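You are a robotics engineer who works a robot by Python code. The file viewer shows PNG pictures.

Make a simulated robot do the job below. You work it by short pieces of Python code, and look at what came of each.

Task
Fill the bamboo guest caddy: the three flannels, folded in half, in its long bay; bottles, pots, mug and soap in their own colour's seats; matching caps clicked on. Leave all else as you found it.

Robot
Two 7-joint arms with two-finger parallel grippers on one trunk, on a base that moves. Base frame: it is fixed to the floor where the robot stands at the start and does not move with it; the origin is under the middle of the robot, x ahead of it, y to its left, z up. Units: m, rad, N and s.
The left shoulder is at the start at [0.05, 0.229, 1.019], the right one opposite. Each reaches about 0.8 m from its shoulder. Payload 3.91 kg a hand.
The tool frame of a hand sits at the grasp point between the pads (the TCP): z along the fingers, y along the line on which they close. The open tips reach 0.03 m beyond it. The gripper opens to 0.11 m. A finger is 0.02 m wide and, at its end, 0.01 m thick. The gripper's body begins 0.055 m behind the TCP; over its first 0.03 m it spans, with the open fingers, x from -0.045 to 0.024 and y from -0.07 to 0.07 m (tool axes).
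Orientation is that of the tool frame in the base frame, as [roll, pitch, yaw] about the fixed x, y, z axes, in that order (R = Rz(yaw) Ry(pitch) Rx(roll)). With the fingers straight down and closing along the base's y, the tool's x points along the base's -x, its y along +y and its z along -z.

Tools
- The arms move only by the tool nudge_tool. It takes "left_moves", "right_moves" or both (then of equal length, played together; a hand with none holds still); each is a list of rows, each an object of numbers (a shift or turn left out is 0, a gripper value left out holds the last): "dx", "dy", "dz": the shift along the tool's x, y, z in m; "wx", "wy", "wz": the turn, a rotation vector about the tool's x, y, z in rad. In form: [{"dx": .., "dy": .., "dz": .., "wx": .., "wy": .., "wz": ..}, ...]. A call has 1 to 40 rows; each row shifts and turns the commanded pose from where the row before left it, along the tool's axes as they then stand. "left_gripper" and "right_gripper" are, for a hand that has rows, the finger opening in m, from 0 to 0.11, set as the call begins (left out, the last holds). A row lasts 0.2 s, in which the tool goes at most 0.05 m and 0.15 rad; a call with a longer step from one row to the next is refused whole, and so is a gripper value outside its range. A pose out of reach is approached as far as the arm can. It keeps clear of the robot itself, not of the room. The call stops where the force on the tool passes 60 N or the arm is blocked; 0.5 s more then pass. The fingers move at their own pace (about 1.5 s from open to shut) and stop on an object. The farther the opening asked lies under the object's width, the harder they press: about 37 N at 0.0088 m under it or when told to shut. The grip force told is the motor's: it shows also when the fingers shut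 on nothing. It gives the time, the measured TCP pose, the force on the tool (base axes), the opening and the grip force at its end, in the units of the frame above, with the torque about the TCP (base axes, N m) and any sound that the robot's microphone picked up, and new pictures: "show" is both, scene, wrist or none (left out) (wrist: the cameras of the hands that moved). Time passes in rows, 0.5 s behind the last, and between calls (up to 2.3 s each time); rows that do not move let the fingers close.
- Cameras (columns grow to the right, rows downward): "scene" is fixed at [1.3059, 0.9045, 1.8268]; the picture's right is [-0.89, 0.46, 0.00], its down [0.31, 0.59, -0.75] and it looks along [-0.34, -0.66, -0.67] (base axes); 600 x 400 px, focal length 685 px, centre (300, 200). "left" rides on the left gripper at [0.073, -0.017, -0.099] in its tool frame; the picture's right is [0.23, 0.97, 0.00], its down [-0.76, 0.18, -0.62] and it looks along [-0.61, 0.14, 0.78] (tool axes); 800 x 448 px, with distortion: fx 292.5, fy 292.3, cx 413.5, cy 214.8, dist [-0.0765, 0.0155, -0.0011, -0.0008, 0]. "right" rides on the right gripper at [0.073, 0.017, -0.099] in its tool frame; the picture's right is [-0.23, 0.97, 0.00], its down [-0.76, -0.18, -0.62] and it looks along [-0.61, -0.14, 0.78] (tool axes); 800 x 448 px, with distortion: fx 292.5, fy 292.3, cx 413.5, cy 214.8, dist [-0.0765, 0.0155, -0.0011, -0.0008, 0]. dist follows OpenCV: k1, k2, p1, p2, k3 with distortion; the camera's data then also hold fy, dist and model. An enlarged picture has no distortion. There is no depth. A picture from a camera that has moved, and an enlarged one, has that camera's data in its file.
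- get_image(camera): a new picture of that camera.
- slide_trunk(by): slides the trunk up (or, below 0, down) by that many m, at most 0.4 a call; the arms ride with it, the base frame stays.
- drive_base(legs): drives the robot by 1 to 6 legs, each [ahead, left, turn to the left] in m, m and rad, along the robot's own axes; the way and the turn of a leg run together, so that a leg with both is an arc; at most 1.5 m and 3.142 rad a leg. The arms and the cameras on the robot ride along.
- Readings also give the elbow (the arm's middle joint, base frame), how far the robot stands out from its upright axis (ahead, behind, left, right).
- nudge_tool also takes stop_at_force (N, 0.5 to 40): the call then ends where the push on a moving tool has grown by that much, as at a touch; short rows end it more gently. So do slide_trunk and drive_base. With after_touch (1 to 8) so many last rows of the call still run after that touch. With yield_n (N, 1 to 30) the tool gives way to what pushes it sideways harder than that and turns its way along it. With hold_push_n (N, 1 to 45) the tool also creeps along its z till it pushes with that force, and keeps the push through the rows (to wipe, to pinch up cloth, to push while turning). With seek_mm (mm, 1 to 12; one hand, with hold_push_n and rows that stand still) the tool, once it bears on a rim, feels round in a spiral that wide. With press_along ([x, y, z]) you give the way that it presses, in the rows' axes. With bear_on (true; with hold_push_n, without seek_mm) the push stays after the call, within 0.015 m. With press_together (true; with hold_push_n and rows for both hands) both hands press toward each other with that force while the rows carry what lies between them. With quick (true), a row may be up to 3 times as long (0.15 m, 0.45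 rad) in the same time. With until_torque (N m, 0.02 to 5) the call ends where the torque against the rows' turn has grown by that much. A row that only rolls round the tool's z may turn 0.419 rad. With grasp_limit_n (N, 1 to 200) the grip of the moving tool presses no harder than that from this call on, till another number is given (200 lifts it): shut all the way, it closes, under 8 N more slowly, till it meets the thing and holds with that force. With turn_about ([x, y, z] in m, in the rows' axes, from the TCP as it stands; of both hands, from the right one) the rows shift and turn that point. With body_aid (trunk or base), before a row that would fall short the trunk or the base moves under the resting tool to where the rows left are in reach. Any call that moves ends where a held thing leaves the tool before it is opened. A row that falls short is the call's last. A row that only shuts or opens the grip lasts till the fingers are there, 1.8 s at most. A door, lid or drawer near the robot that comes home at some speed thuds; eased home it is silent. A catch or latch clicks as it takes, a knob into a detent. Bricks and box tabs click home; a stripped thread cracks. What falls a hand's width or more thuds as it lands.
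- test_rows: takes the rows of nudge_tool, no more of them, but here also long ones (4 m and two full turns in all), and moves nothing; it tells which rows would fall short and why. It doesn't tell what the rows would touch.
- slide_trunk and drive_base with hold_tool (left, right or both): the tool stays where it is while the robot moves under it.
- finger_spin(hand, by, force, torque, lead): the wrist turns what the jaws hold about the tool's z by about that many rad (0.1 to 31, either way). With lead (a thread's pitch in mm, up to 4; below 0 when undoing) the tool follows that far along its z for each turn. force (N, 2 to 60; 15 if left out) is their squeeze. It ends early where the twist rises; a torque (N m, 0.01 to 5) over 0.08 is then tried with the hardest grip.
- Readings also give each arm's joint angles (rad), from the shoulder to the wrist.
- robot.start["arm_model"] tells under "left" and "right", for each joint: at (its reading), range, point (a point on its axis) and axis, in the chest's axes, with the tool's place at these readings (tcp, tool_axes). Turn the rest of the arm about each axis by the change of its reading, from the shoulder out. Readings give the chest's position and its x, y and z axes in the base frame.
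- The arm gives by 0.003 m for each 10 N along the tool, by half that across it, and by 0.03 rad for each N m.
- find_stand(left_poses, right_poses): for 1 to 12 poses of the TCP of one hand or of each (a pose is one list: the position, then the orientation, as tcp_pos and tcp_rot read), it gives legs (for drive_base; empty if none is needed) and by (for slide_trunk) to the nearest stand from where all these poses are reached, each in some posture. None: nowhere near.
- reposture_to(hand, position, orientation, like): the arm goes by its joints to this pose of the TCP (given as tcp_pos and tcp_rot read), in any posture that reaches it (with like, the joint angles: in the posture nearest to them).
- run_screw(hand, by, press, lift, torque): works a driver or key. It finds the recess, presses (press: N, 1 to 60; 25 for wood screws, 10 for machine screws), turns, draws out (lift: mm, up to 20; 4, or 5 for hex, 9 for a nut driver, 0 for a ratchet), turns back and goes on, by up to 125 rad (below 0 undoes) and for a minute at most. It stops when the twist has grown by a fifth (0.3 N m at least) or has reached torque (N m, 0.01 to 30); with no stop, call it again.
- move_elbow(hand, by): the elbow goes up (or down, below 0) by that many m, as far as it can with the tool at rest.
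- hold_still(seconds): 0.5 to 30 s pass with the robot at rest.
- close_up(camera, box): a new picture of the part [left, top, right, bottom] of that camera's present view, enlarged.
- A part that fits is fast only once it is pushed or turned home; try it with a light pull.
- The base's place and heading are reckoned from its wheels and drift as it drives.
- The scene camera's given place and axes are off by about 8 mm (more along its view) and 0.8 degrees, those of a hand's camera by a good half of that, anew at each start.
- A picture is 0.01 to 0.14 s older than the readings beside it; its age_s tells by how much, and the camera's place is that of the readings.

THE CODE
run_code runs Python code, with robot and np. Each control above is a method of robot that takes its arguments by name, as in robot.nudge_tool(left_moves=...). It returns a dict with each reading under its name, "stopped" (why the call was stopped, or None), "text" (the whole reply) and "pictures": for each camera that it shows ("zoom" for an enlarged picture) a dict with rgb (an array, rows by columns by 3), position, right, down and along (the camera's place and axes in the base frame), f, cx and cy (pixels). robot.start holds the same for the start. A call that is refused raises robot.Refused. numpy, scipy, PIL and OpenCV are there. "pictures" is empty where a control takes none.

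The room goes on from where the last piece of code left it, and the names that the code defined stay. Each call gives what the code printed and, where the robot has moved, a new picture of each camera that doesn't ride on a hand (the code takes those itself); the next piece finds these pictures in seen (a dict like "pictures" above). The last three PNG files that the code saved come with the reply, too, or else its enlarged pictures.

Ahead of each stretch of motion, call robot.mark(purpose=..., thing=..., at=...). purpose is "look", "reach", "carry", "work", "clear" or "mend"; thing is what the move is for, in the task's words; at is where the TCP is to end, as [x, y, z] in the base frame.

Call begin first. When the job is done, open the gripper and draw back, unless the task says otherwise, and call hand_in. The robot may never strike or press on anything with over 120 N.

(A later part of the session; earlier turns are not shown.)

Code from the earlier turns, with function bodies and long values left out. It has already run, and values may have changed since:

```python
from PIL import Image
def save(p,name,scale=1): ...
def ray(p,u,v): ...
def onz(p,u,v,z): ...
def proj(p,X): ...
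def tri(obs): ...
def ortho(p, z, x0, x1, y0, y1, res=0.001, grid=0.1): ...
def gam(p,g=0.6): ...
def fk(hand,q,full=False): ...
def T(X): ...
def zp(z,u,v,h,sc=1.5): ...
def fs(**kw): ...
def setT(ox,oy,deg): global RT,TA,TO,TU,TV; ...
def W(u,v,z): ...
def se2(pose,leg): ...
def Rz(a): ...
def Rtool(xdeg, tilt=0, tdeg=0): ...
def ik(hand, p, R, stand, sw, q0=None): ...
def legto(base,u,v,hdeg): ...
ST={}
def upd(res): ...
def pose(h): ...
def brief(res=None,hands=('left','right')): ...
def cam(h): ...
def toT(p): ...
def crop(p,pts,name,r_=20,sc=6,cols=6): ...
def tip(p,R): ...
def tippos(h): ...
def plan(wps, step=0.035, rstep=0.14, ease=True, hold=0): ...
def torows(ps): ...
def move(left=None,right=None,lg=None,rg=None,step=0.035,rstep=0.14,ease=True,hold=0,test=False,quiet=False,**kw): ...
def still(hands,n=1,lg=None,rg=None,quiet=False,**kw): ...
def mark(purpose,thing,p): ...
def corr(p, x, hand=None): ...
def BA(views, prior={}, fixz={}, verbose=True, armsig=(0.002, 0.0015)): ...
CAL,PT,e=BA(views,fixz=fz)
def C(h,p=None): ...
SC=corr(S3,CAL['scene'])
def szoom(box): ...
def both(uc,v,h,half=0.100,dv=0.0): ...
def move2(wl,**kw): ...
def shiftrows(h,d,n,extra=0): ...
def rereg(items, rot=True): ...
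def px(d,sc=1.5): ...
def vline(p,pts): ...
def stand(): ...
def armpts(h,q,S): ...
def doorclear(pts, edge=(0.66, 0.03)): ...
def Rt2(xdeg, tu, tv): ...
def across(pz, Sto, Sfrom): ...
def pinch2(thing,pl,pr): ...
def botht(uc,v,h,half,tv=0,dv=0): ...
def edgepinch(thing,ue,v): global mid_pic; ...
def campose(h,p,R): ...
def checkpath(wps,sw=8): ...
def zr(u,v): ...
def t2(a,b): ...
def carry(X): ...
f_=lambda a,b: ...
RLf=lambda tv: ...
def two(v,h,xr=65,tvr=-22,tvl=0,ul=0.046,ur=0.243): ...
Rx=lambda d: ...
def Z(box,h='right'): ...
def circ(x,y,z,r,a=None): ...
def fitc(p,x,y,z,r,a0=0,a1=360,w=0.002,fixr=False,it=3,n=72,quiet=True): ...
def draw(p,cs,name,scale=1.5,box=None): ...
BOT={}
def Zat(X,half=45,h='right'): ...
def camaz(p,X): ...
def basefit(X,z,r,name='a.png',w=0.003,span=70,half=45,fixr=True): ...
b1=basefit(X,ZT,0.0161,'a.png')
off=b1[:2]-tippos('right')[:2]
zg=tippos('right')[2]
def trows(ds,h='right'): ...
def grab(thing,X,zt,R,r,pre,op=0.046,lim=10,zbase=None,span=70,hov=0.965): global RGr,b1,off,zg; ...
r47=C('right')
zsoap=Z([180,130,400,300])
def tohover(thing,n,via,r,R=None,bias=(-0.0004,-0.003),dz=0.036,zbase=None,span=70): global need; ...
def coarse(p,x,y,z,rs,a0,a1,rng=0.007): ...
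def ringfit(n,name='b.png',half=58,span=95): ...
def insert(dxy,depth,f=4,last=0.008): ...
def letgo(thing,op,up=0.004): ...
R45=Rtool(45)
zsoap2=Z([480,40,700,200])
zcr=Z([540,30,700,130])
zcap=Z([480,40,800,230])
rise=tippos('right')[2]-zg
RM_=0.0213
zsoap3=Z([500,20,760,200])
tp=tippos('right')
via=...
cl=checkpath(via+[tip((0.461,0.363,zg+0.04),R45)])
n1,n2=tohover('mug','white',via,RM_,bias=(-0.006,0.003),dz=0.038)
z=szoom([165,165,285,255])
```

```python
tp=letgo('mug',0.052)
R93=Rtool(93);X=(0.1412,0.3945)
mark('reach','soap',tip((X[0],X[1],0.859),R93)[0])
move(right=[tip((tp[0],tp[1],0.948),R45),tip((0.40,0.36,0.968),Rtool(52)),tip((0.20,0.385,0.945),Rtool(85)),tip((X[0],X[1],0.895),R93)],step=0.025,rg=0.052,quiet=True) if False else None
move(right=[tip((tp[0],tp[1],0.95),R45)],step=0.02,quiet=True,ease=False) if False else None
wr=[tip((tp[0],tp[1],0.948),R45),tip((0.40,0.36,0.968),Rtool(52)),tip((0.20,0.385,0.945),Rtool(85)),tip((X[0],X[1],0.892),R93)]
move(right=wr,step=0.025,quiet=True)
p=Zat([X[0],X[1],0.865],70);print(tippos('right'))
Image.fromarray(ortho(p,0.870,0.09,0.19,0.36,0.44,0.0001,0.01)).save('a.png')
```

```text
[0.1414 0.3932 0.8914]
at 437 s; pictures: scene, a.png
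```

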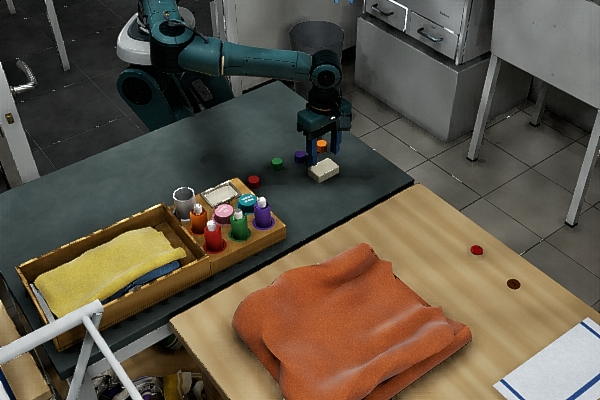

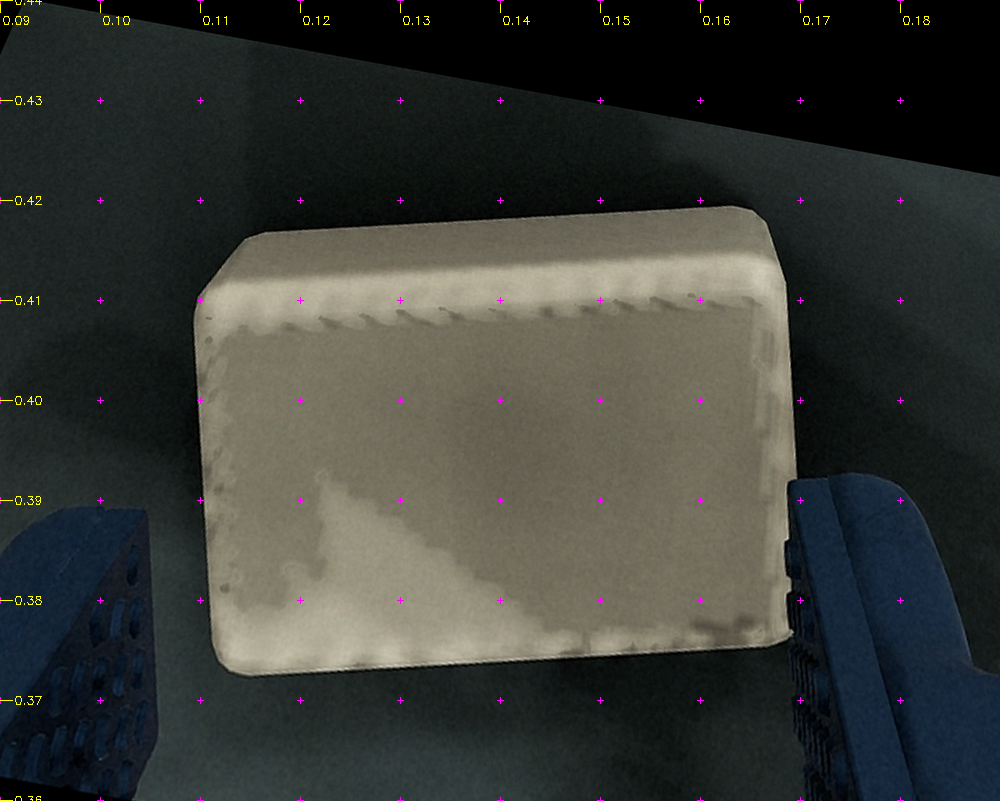

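```python
mark('reach','soap',tip((0.1412,0.3932,0.859),R93)[0])
res=upd(robot.nudge_tool(right_moves=trows([(0,0,-0.002),(0,0,-0.004),(0,0,-0.008),(0,0,-0.010),(0,0,-0.006),(0,0,-0.0025)]),right_gripper=0.074))
print(tippos('right'),ST['right_width'],ST['right_contact_force'])
still(('right',),2,rg=0.0,grasp_limit_n=10,quiet=True)
zg=tippos('right')[2];tg0=tippos('right');print(tg0,ST['right_width'],ST['right_gripper_force'],ST['right_contact_force'])
ps=Zat([0.141,0.393,0.865],75)
Image.fromarray(np.hstack([ortho(ps,0.870,0.10,0.18,0.36,0.43,0.0001,0.01),ortho(ps,0.852,0.10,0.18,0.36,0.43,0.0001,0.01)])).save('a.png')
```

```text
[0.1408 0.3939 0.8592] 0.0737 [-0.1, 0.4, 0.3]
[0.1412 0.3943 0.8591] 0.0594 9.9 [-0.1, 0.4, 0.3]
at 440 s; pictures: scene, a.png
```

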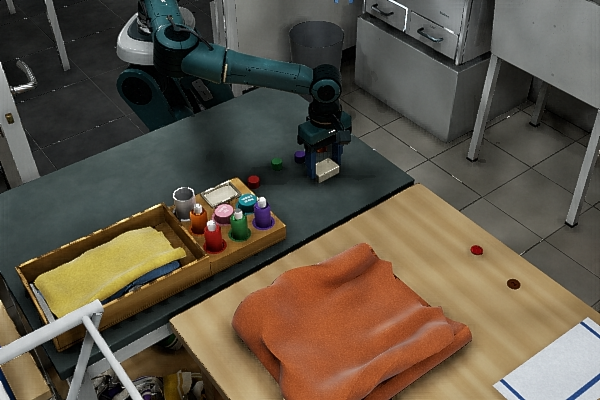

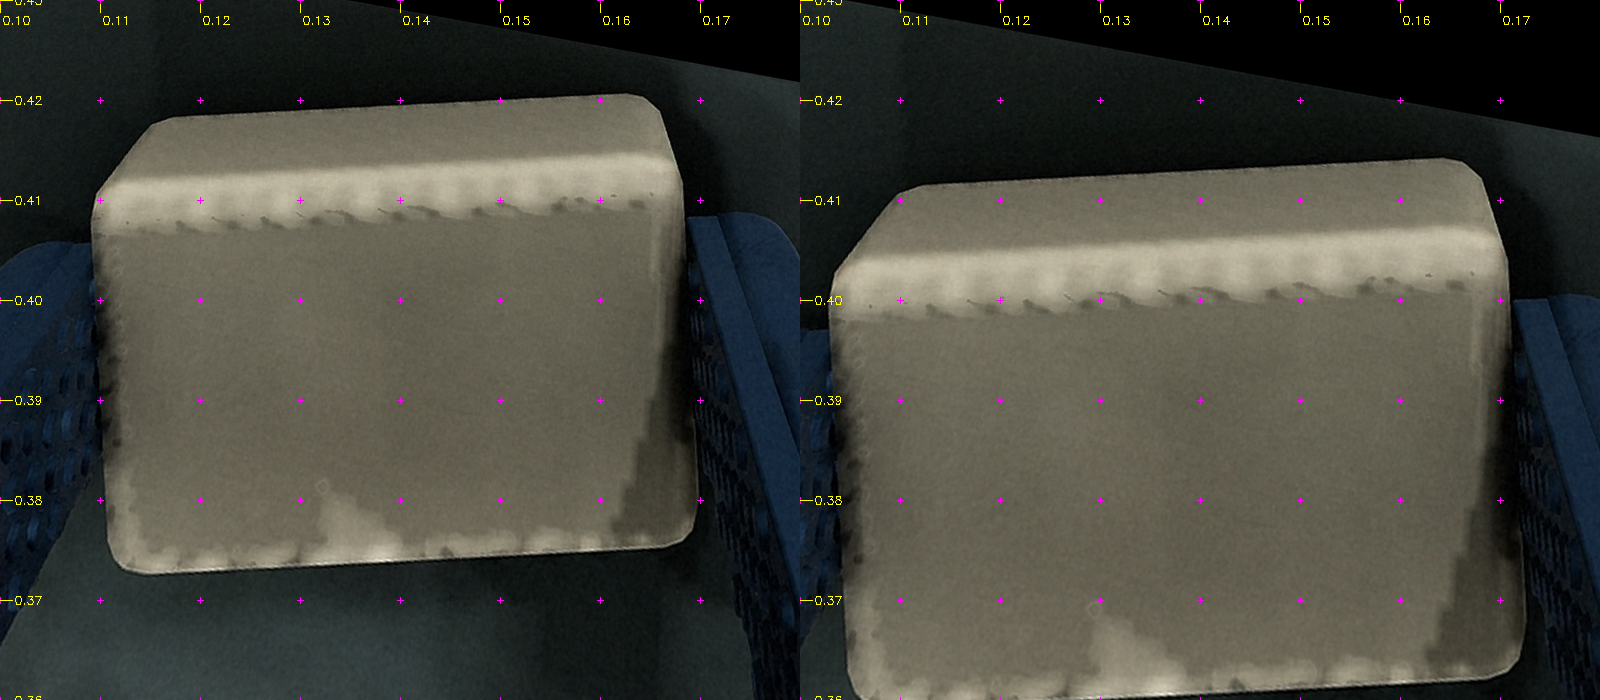

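```python
R90=Rtool(90.1);offs=np.array([-0.0019,-0.0011]);g=np.array([0.3814,0.3597])+[-0.003,0.0008]-offs
mark('carry','soap',tip((g[0],g[1],zg+0.033),R90)[0])
move(right=[tip((tg0[0]+0.002,tg0[1],zg+0.025),R93),tip((0.23,0.378,zg+0.065),Rtool(92)),tip((0.35,0.362,zg+0.075),R90),tip((g[0],g[1],zg+0.062),R90),tip((g[0],g[1],zg+0.043),R90)],step=[0.025,0.025,0.025,0.02,0.012],quiet=True)
tp=tippos('right');print(tp,ST['right_contact_force'],ST['right_width'],ST['right_joint angles'])
pd=Zat([g[0],g[1],0.895],80);save(pd,'b.png',1.5)
Image.fromarray(np.hstack([ortho(pd,0.8895,0.335,0.425,0.325,0.40,0.00012,0.01),ortho(pd,0.852+tp[2]-zg,0.335,0.425,0.325,0.40,0.00012,0.01)])).save('a.png')
```

```text
[0.3813 0.3615 0.9022] [0.1, 0.3, 0.0] 0.0594 [1.115, 1.744, -1.466, 1.541, -1.48, 1.225, 0.564]
at 443 s; pictures: scene, b.png, a.png
```

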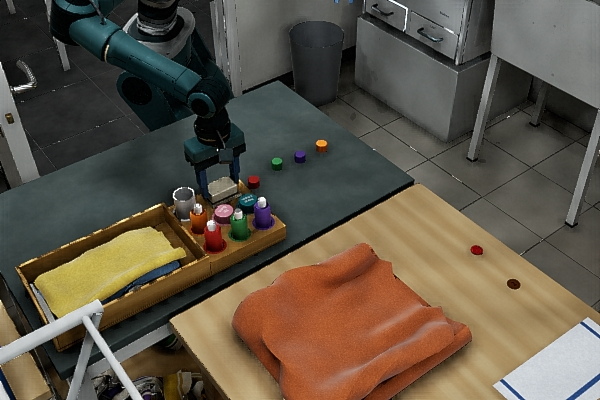

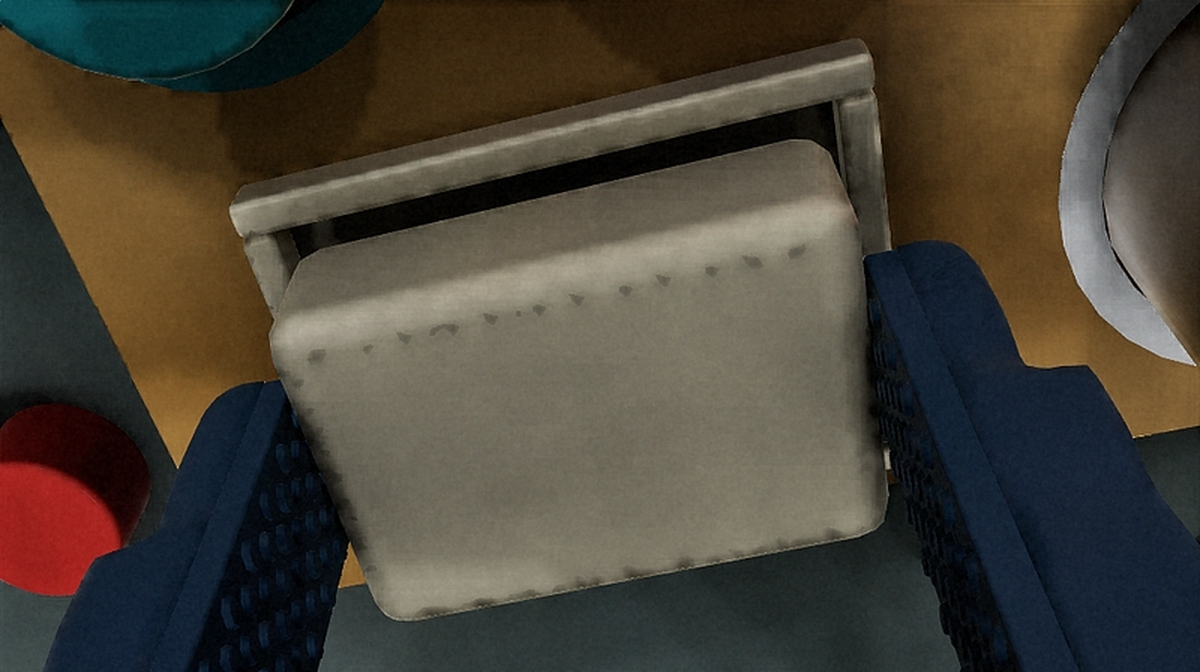

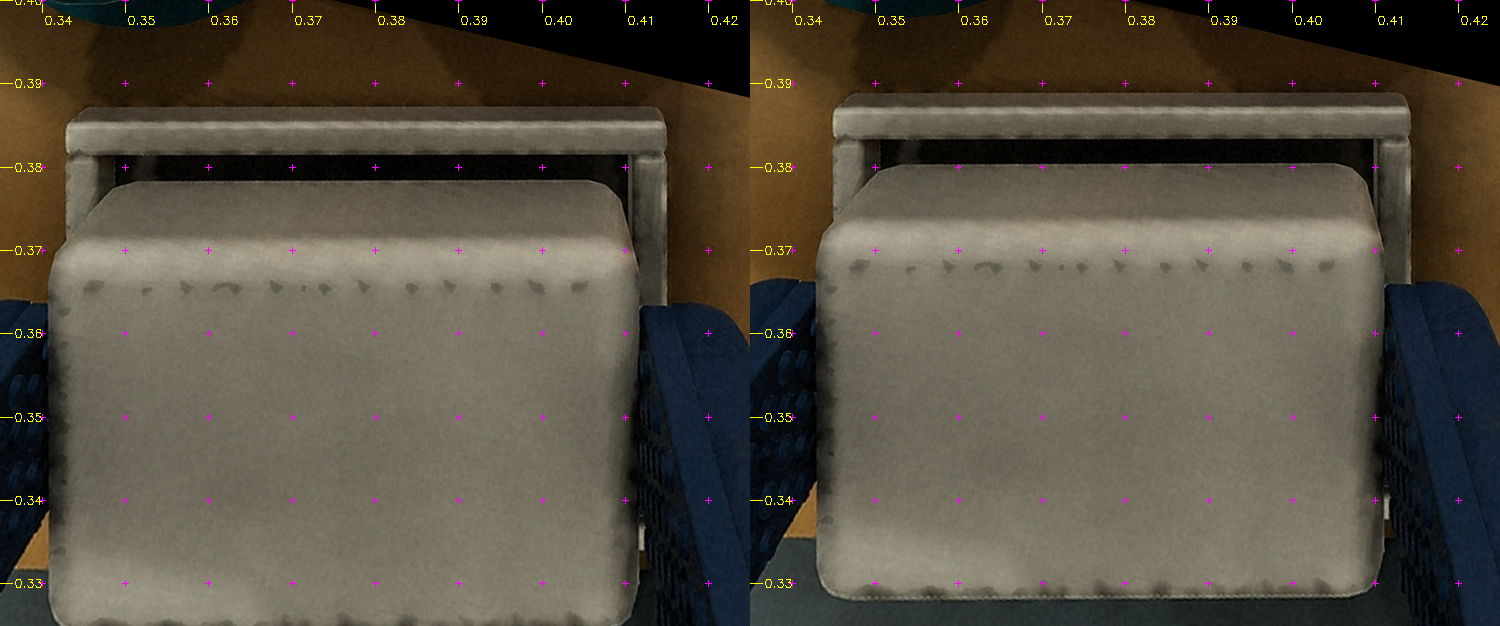

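```python
res=upd(robot.nudge_tool(right_moves=trows([(-0.0005,-0.0008,-0.001),(0,0,-0.003),(0,0,-0.003),(0,0,-0.002),(0,0,-0.002),(0,0,-0.002),(0,0,-0.002)]),stop_at_force=3))
print(str(res['stopped'])[:30],tippos('right'),ST['right_contact_force'],ST['right_width'],'rise',tippos('right')[2]-zg)
z=szoom([185,165,275,232]);save(z,'b.png',1.5)
pd=Zat([g[0],g[1],0.89],80);save(pd,'a.png',1.5)
zc1=Z([200,130,400,300]);save(C('right'),'c.png',1.2)
```

```text
stopped in row 5 (right hand): [0.3805 0.3611 0.8959] [-0.2, 0.4, 0.8] 0.0594 rise 0.036799626103690364
at 445 s; pictures: scene, b.png, a.png, c.png
```

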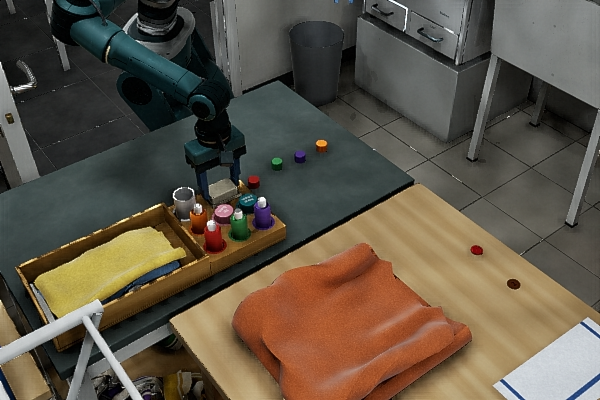

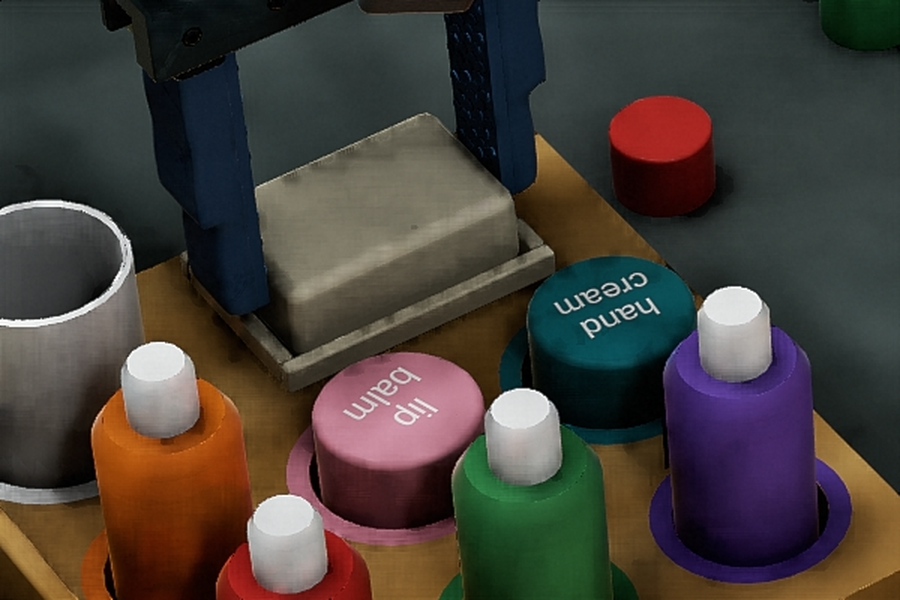

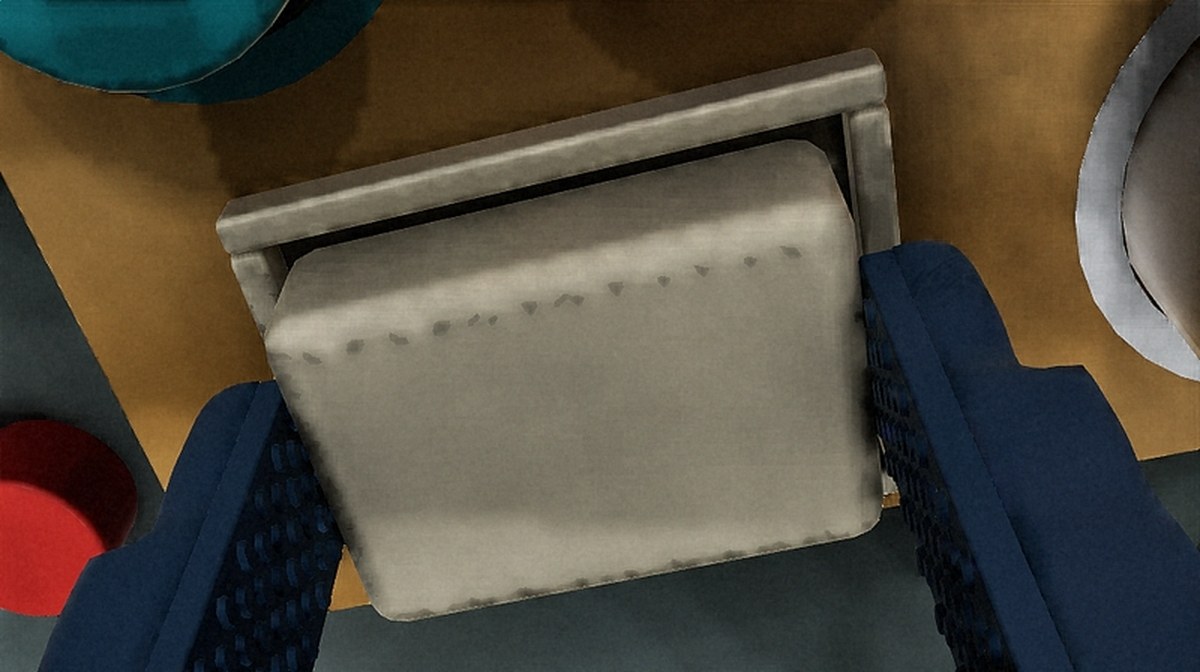

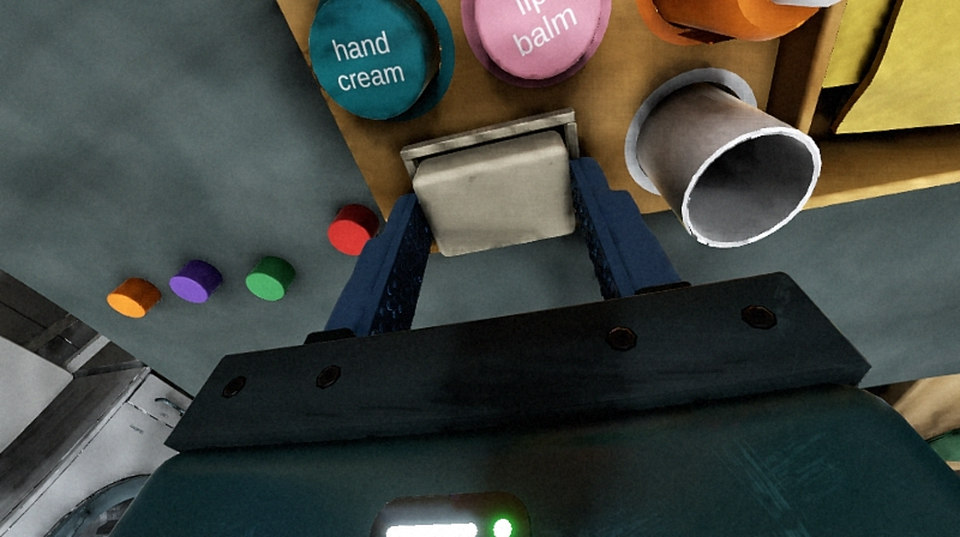

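```python
ZT=0.850
def capfit(p,X,r=0.0118,zt=0.869):
    az=camaz(p,X);x,y=coarse(p,X[0],X[1],zt,(r,),az+95,az+265,0.007)
    t,e,k=fitc(p,x,y,zt,r,az+95,az+265,w=0.0012)
    b,e2,k=fitc(p,t[0],t[1],ZT,t[3],az-65,az+65,w=0.0015,fixr=True)
    c=p['position'];d=t[:3]-c;s=((b[:2]-c[:2])@d[:2])/(d[:2]@d[:2])
    print('top',t.round(4),round(e*1e3,2),'base',b.round(4),round(e2*1e3,2),'top z',round((c+s*d)[2],4));return t,b
ims=[]
for p,ns in[(zcr,['cr']),(zcap,['co','cp']),(zc1,['cg'])]:
    cs=[]
    for n in ns: print(n,end=' ');cs+=list(capfit(p,PT[n][:2]-0.002))
    draw(p,cs,'t.png',0.9);ims.append(np.array(Image.open('t.png')))
# bottle height
cs=[]
for n,uv in(('orange',(277/1.2,200/1.2)),('green',(100/1.2,162/1.2))):
    c=r47['position'];B=BOT[n][:3];B=c+(B-c)*(ZT-c[2])/(B[2]-c[2])
    p=zsoap if n=='orange' else r47
    X=onz(r47,*uv,0.938);az=camaz(p,X);x,y=coarse(p,X[0],X[1],0.938,(0.0065,),0,350,0.004);t,e,k=fitc(p,x,y,0.938,0.0065,w=0.0008)
    d=t[:3]-c;s=((B[:2]-c[:2])@d[:2])/(d[:2]@d[:2]);print(n,B.round(4),t.round(4),round(e*1e3,2),(c+s*d).round(4),round(t[3]*s,5))
    if n=='orange': draw(p,[t],'t.png',0.9);ims.append(np.array(Image.open('t.png')))
Image.fromarray(np.vstack([np.hstack(ims[:2]),np.hstack(ims[2:])])).save('a.png')
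import os;os.remove('t.png')
```

```text
cr top [0.286  0.3391 0.869  0.0124] 0.0 base [0.2862 0.338  0.85   0.0124] 0.04 top z 0.8675
co top [0.0902 0.3213 0.869  0.0123] 0.04 base [0.09   0.3201 0.85   0.0123] 0.08 top z 0.8675
cp top [0.153  0.3243 0.869  0.0123] 0.05 base [0.1533 0.3233 0.85   0.0123] 0.08 top z 0.8678
cg top [0.2127 0.3153 0.869  0.0121] 0.05 base [0.2114 0.3144 0.85   0.0121] 0.08 top z 0.8678
orange [0.1447 0.4755 0.85  ] [0.1443 0.4752 0.938  0.0063] 0.04 [0.1446 0.4756 0.9384] 0.00623
green [0.0901 0.4682 0.85  ] [0.0902 0.4683 0.938  0.0063] 0.14 [0.0901 0.4682 0.9379] 0.00627
at 445 s; pictures: a.png
```

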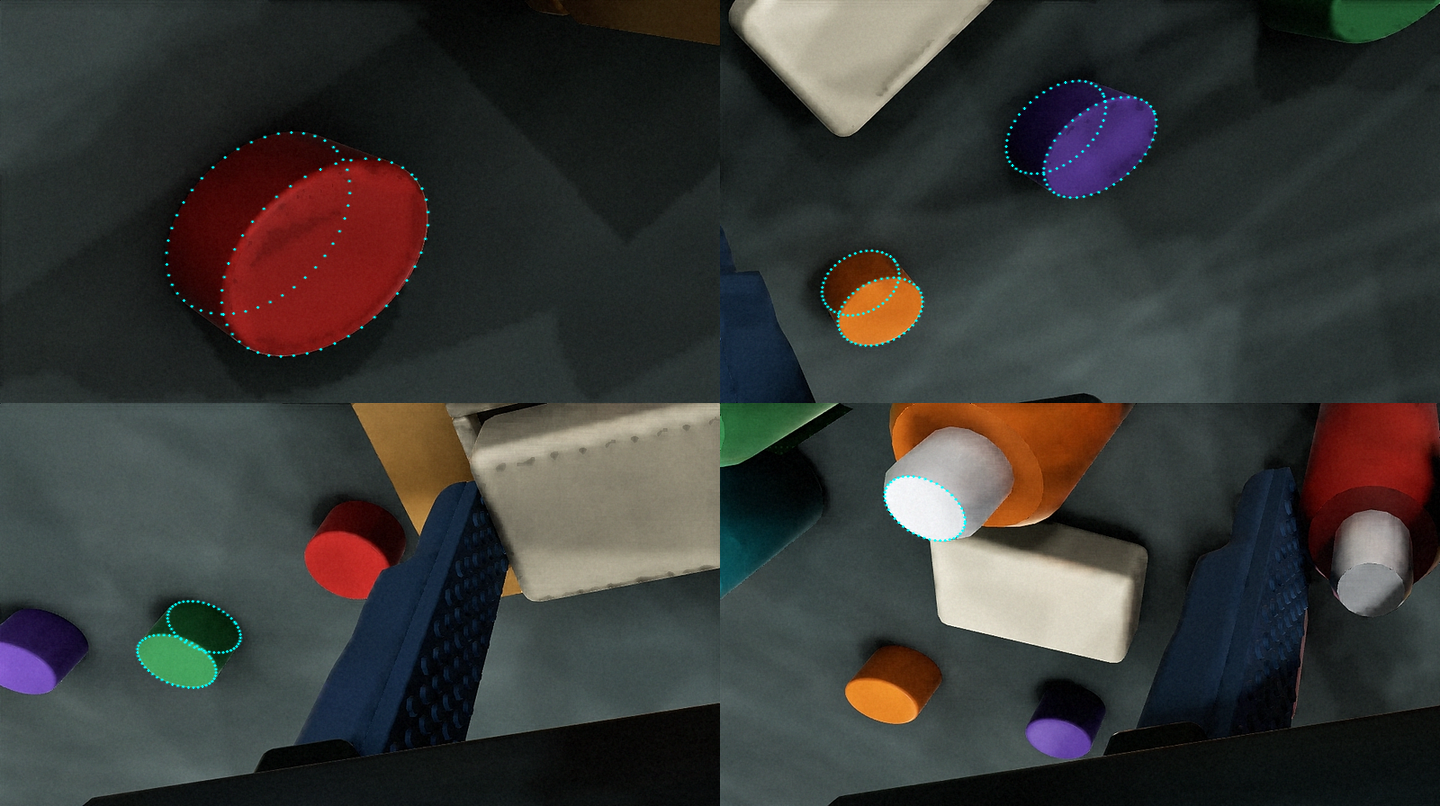

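```python
RGr=R90;tp=tippos('right');mark('clear','soap',(tp[0],tp[1],0.95))
move(right=[tip((tp[0],tp[1],tp[2]+0.004),R90)],rg=0.068,step=0.002,ease=False,quiet=True)
R30=Rtool(30);RC_=0.0124;X=(0.2862,0.3378)
mark('reach','red cap',tip((X[0],X[1],0.854),R30)[0])
move(right=[tip((tp[0]-0.002,tp[1]-0.001,0.922),Rtool(88)),tip((0.335,0.345,0.94),Rtool(60)),tip((X[0]+0.002,X[1],0.915),R30)],step=0.02,quiet=True)
z=szoom([185,165,275,232]);save(z,'c.png',1.5)
p=Zat([X[0],X[1],0.86],40);t,b=capfit(p,X,RC_,0.868);draw(p,[t,b],'a.png');print(tippos('right'))
```

```text
top [0.2865 0.339  0.868  0.0125] 0.04 base [0.2861 0.3389 0.85   0.0125] 0.04 top z 0.8671
[0.2873 0.3375 0.9146]
at 448 s; pictures: scene, c.png, a.png
```

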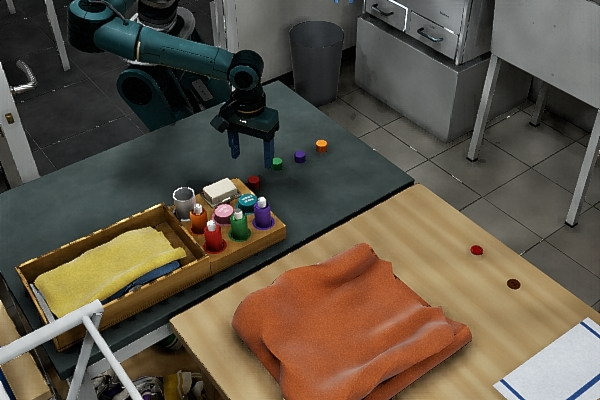

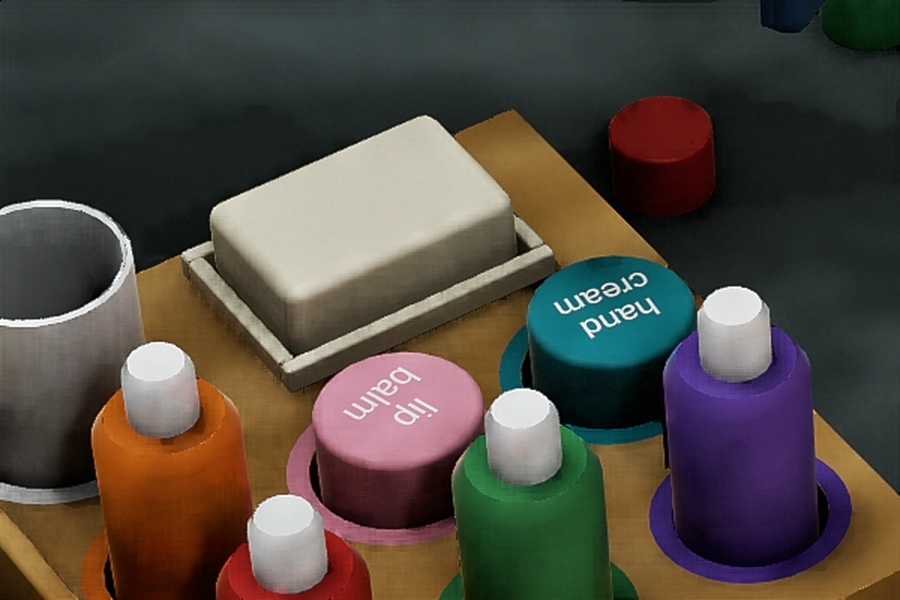

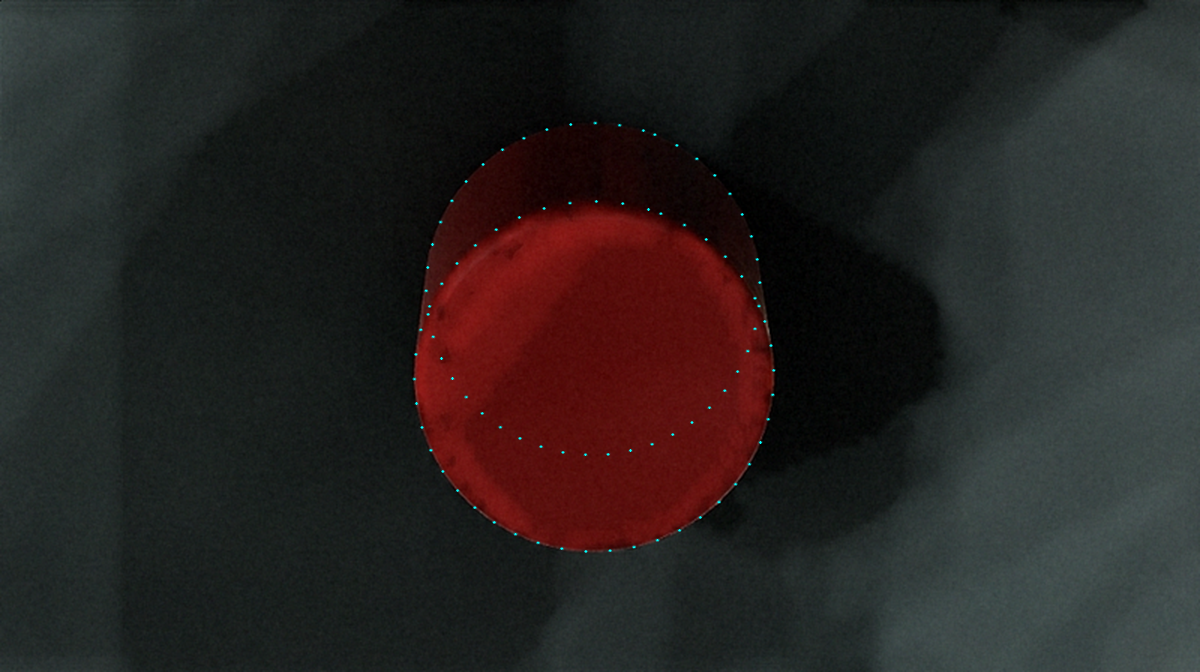

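```python
def capgrab(thing,b,R):
    global off,zg,RGr,b1,t1
    X=b[:2]+(R@[0.001,0.0019,0])[:2]
    mark('reach',thing,tip((X[0],X[1],0.854),R)[0])
    move(right=[tip((X[0],X[1],0.878),R),tip((X[0],X[1],0.854),R)],step=0.014,rg=0.038,quiet=True)
    print(tippos('right'),ST['right_contact_force'],ST['right_width'])
    still(('right',),2,rg=0.0,grasp_limit_n=28,quiet=True)
    tp=tippos('right');p=Zat([b[0],b[1],0.86],45);az=camaz(p,b)
    x,y=coarse(p,b[0],b[1],ZT,(0.0125,),az-60,az+60,0.003);b1,e,k=fitc(p,x,y,ZT,0.0125,az-65,az+65,w=0.001,fixr=True)
    t1,e2,k=fitc(p,b1[0],b1[1],0.8675,0.0125,az+125,az+235,w=0.0012,fixr=True);draw(p,[b1,t1],'a.png')
    off=b1[:2]-tp[:2];zg=tp[2];RGr=R
    print(tp,'base',b1.round(4),round(e*1e3,2),'top',t1.round(4),round(e2*1e3,2),'in jaws',(R.T@np.r_[off,0])[:2].round(4),ST['right_width'],ST['right_gripper_force'],ST['right_contact_force'])
capgrab('red cap',b,R30)
```

```text
[0.2888 0.3377 0.8537] [-0.1, 0.3, 0.4] 0.0464
[0.2886 0.3379 0.8536] base [0.2859 0.3385 0.85   0.0125] 0.05 top [0.2861 0.3384 0.8675 0.0125] 0.04 in jaws [-0.0021 -0.0019] 0.024 25.8 [-0.1, 0.3, 0.3]
at 450 s; pictures: scene, a.png
```

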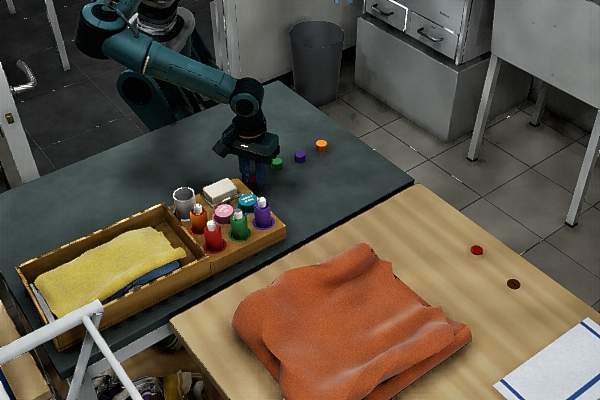

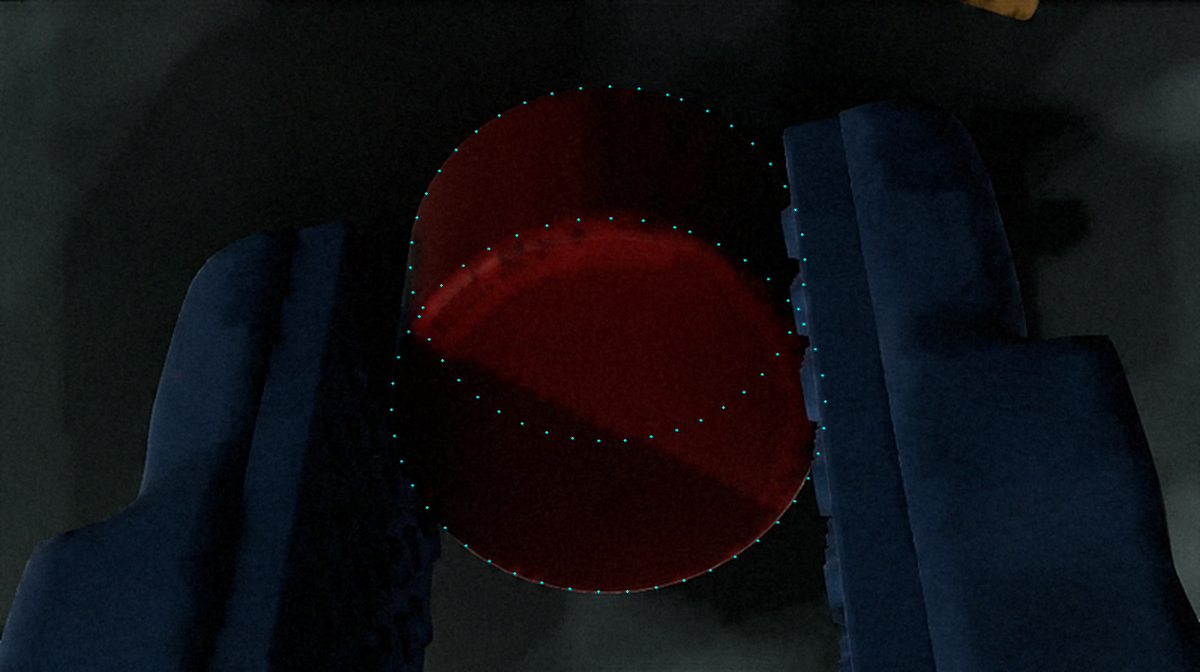

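```python
ZN=0.946
def caphover(thing,g,via,gap=0.018):
    R=RGr;g=np.array(g)-off;zl=zg+ZN-ZT+gap
    mark('carry',thing,tip((g[0],g[1],zg+0.081),R)[0])
    move(right=via+[tip((g[0],g[1],zl+0.014),R),tip((g[0],g[1],zl),R)],step=[0.025]*(len(via)+1)+[0.008],quiet=True)
    print(tippos('right'),ST['right_contact_force'],ST['right_width'],ST['right_joint angles'])
tp=tippos('right')
caphover('red cap',(0.461,0.480),[tip((tp[0],tp[1]+0.001,zg+0.04),R30),tip((0.325,0.372,zg+0.105),R30),tip((0.42,0.45,zg+0.138),R30)])
pn=Zat([0.461,0.480,0.945],55);save(gam(pn,0.7),'a.png',1.5)
z=szoom([180,185,255,255]);save(z,'b.png',1.5)
```

```text
[0.4629 0.4795 0.9683] [0.0, 0.2, 0.1] 0.024 [1.251, 1.375, -1.152, 0.59, -1.693, 1.581, 1.026]
at 454 s; pictures: scene, a.png, b.png
```

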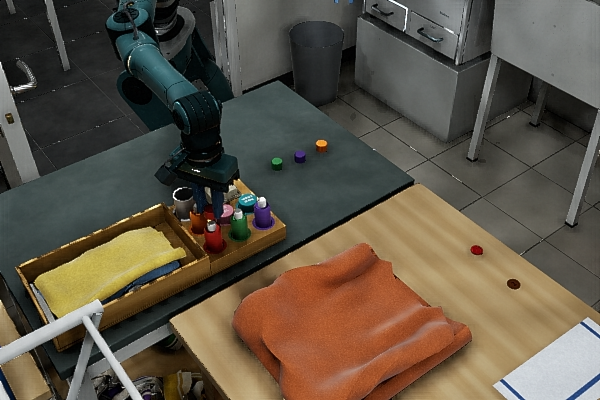

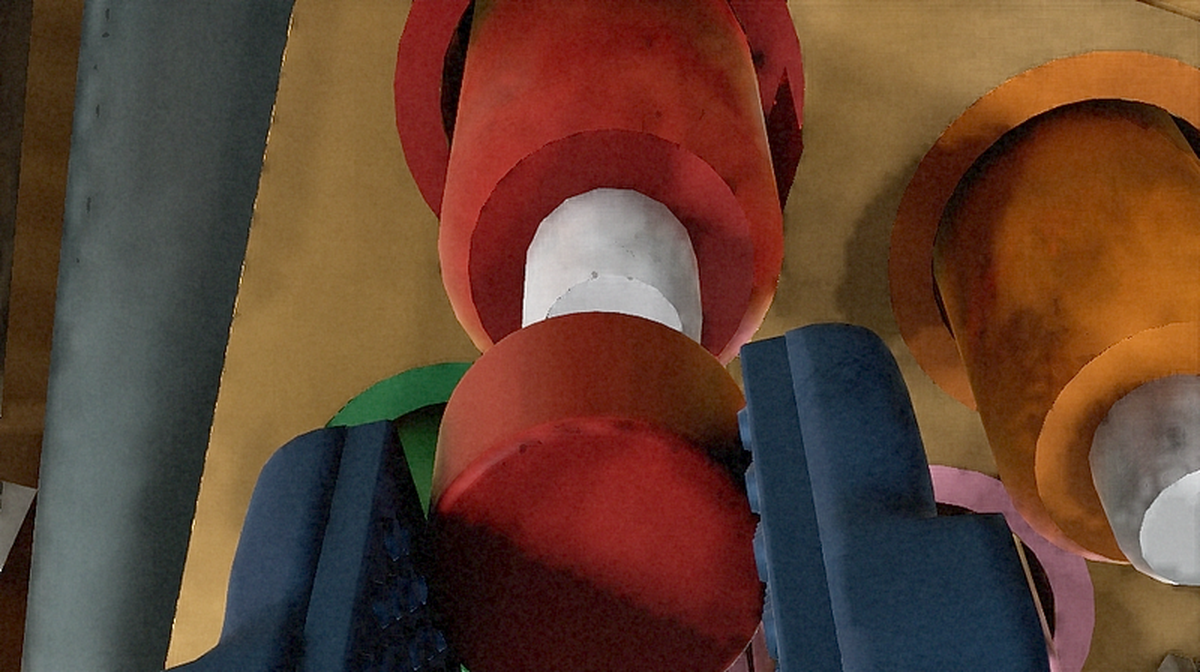

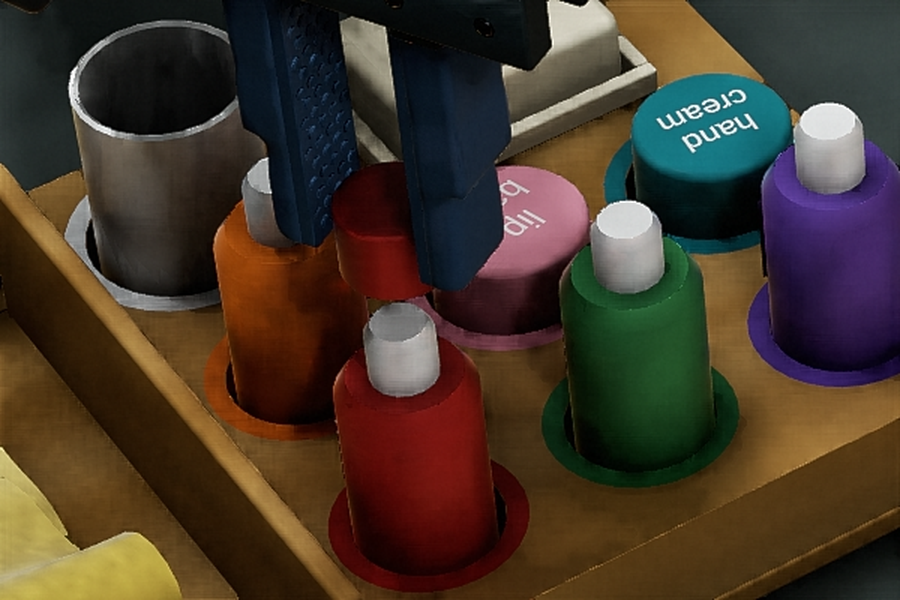

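```python
# neck foot: height and radius from the orange bottle as it stood on the table
c=zsoap['position'];ax=np.array([0.1446,0.4756]);az=camaz(zsoap,ax)
x,y=coarse(zsoap,ax[0],ax[1],0.922,(0.0086,),az-70,az+70,0.003);f_,e,k=fitc(zsoap,x,y,0.922,0.0086,az-85,az+85,w=0.0008)
d=f_[:3]-c;s=((ax-c[:2])@d[:2])/(d[:2]@d[:2]);print(f_.round(4),e,(c+s*d).round(4),f_[3]*s)
ZF=(c+s*d)[2]+0.0076;RF=f_[3]*s
def neckfit(g,name='a.png'):
    p=Zat([g[0],g[1],0.945],50);az=camaz(p,g);tp=tippos('right')
    x,y=coarse(p,g[0],g[1],ZF,(RF,),az-75,az+75,0.005);f,e,k=fitc(p,x,y,ZF,RF,az-85,az+85,w=0.0007,fixr=True)
    f2=fitc(p,x,y,ZF,RF,az-88,az+88,w=0.0007)[0]
    t,e1,k=fitc(p,f[0],f[1],ZN,0.00625,az-55,az+55,w=0.0007,fixr=True)
    zc=ZT+tp[2]-zg;cp=tp[:2]+off;x,y=coarse(p,cp[0],cp[1],zc,(0.0125,),az-60,az+60,0.0015);b,e2,k=fitc(p,x,y,zc,0.0125,az-65,az+65,w=0.0007,fixr=True)
    draw(gam(p,0.7),[f,t,b],name)
    print('foot',f.round(4),round(e*1e3,2),'free r',f2[3].round(5),'top',t.round(4),round(e1*1e3,2),'cap',b.round(4),round(e2*1e3,2),'pred',cp.round(4))
    need=f[:2]-b[:2];print('need mm',(need*1e3).round(2),((t[:2]-b[:2])*1e3).round(2));return need,max(e,e2)
need,e=neckfit((0.461,0.480))
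```

```text
[0.1441 0.4747 0.922  0.008 ] 4.066336908191935e-05 [0.1446 0.4756 0.9232] 0.007907914655316853
foot [0.4619 0.4796 0.9308 0.0079] 0.04 free r 0.00785 top [0.4618 0.4796 0.946  0.0062] 0.04 cap [0.4604 0.4805 0.9647 0.0125] 0.01 pred [0.4602 0.4801]
need mm [ 1.5  -0.88] [ 1.45 -0.87]
at 454 s; pictures: a.png
```

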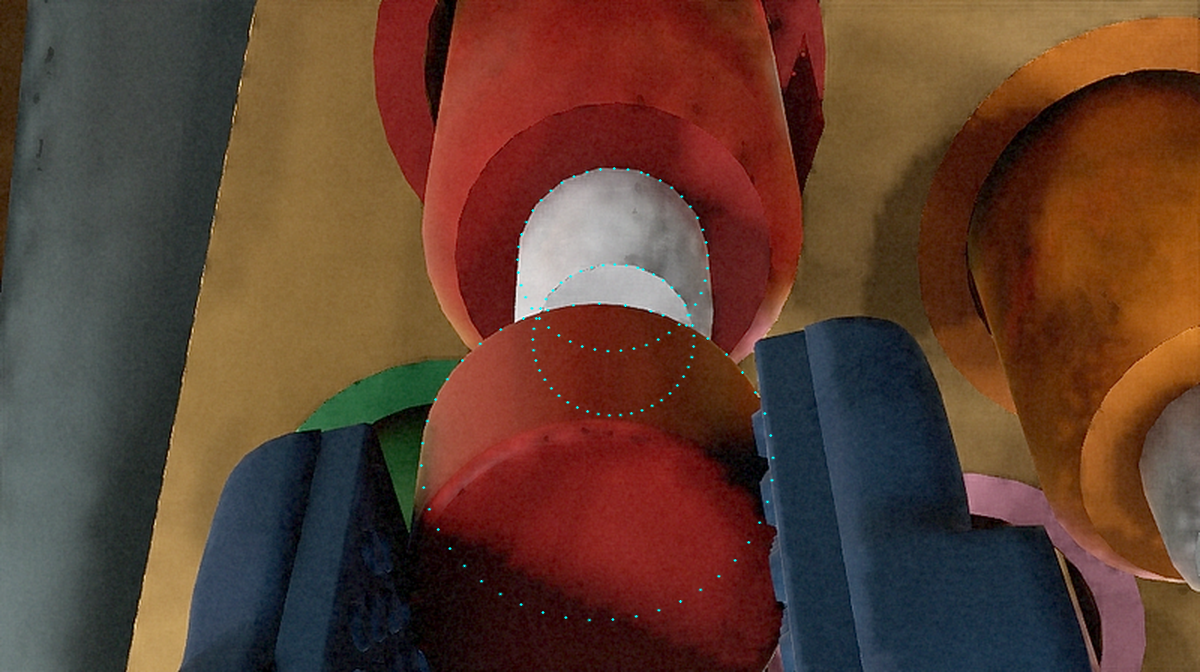

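```python
def scenecheck(g,name='b.png'):
    tp=tippos('right');zc=ZT+tp[2]-zg
    uv=proj(SC,[g[0],g[1],0.95]);z=szoom([uv[0]-38,uv[1]-25,uv[0]+37,uv[1]+25]);az=camaz(z,g)
    x,y=coarse(z,g[0],g[1],ZF,(RF,),az-80,az+80,0.009);f,e,k=fitc(z,x,y,ZF,RF,az-85,az+85,w=0.001,fixr=True)
    x,y=coarse(z,f[0],f[1],zc,(0.0125,),az-85,az+20,0.004);b,e2,k=fitc(z,x,y,zc,0.0125,az-88,az+20,w=0.001,fixr=True)
    draw(gam(z,0.6),[f,b],name,2);a=np.radians(az);d=f[:2]-b[:2]
    print('scene az',round(az,1),'foot',f.round(4),'cap',b.round(4),'need mm',(d*1e3).round(2),'across',round(float(d@[-np.sin(a),np.cos(a)])*1e3,2),'hand says',round(float(need@[-np.sin(a),np.cos(a)])*1e3,2))
scenecheck((0.463,0.481))
```

```text
scene az 65.5 foot [0.4633 0.4781 0.9308 0.0079] cap [0.4617 0.48   0.9647 0.0125] need mm [ 1.58 -1.96] across -2.25 hand says -1.73
at 454 s; pictures: b.png
```

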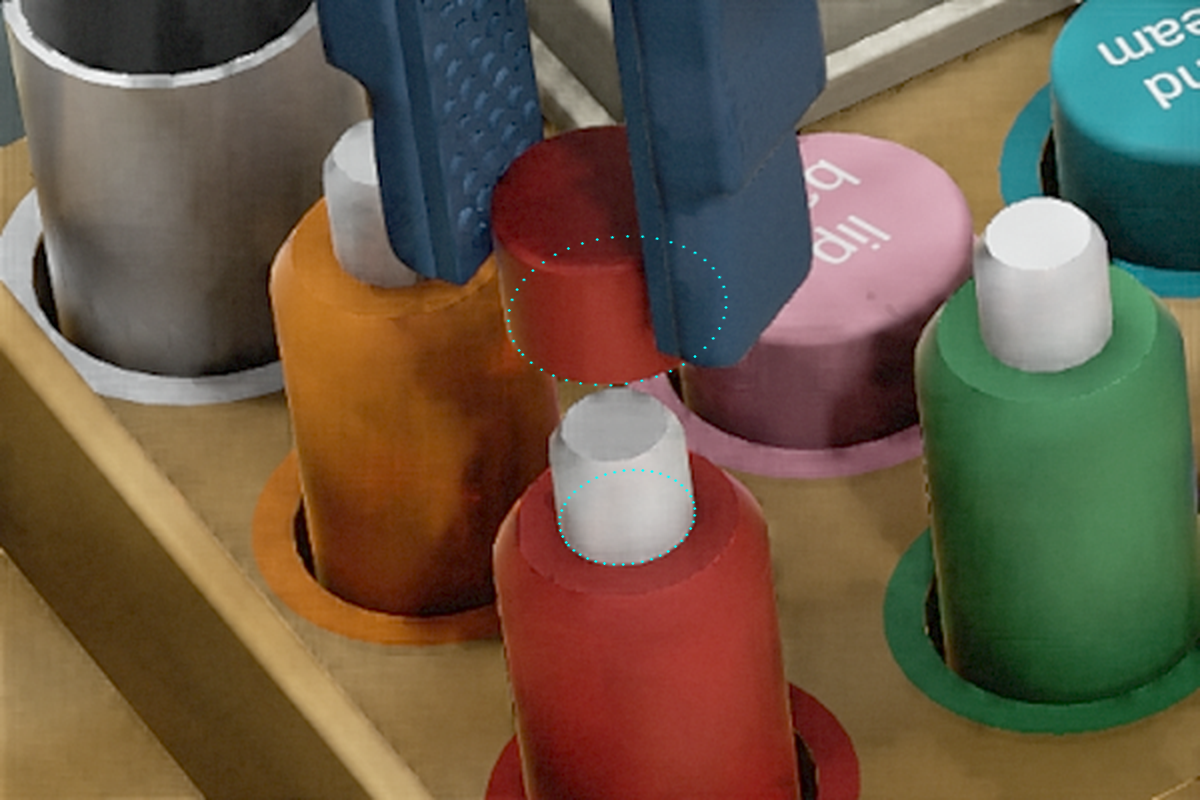

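```python
def capz(): return ZT+tippos('right')[2]-zg
def sounds(res): return [l for l in res['text'].split('\n') if any(w in l.lower() for w in('sound','click','heard','microphone','thud','crack'))]
mark('work','red cap',tip((0.4645,0.4784,zg+0.081),R30)[0])
res=upd(robot.nudge_tool(right_moves=trows([(0.00155,-0.0011,-0.004),(0,0,-0.005),(0,0,-0.005),(0,0,-0.003)]+[(0,0,-0.002)]*9),stop_at_force=4))
print(res['stopped'],tippos('right'),'cap bottom',capz(),ST['right_contact_force'],ST['right_moment'],ST['right_width'],sounds(res))
pn=Zat([0.462,0.480,0.94],50);save(gam(pn,0.7),'a.png',1.2)
z=szoom([180,195,255,245]);save(gam(z,0.7),'b.png',1.5)
```

```text
stopped in row 13 (right hand): the force on the tool changed by as much as was asked; the commanded pose now lies on the row's line, as far along as the tool got [0.4641 0.4784 0.9369] cap bottom 0.9332998772206622 [-0.1, 0.1, 0.8] [0.0, -0.01, -0.01] 0.024 []
at 457 s; pictures: scene, a.png, b.png
```

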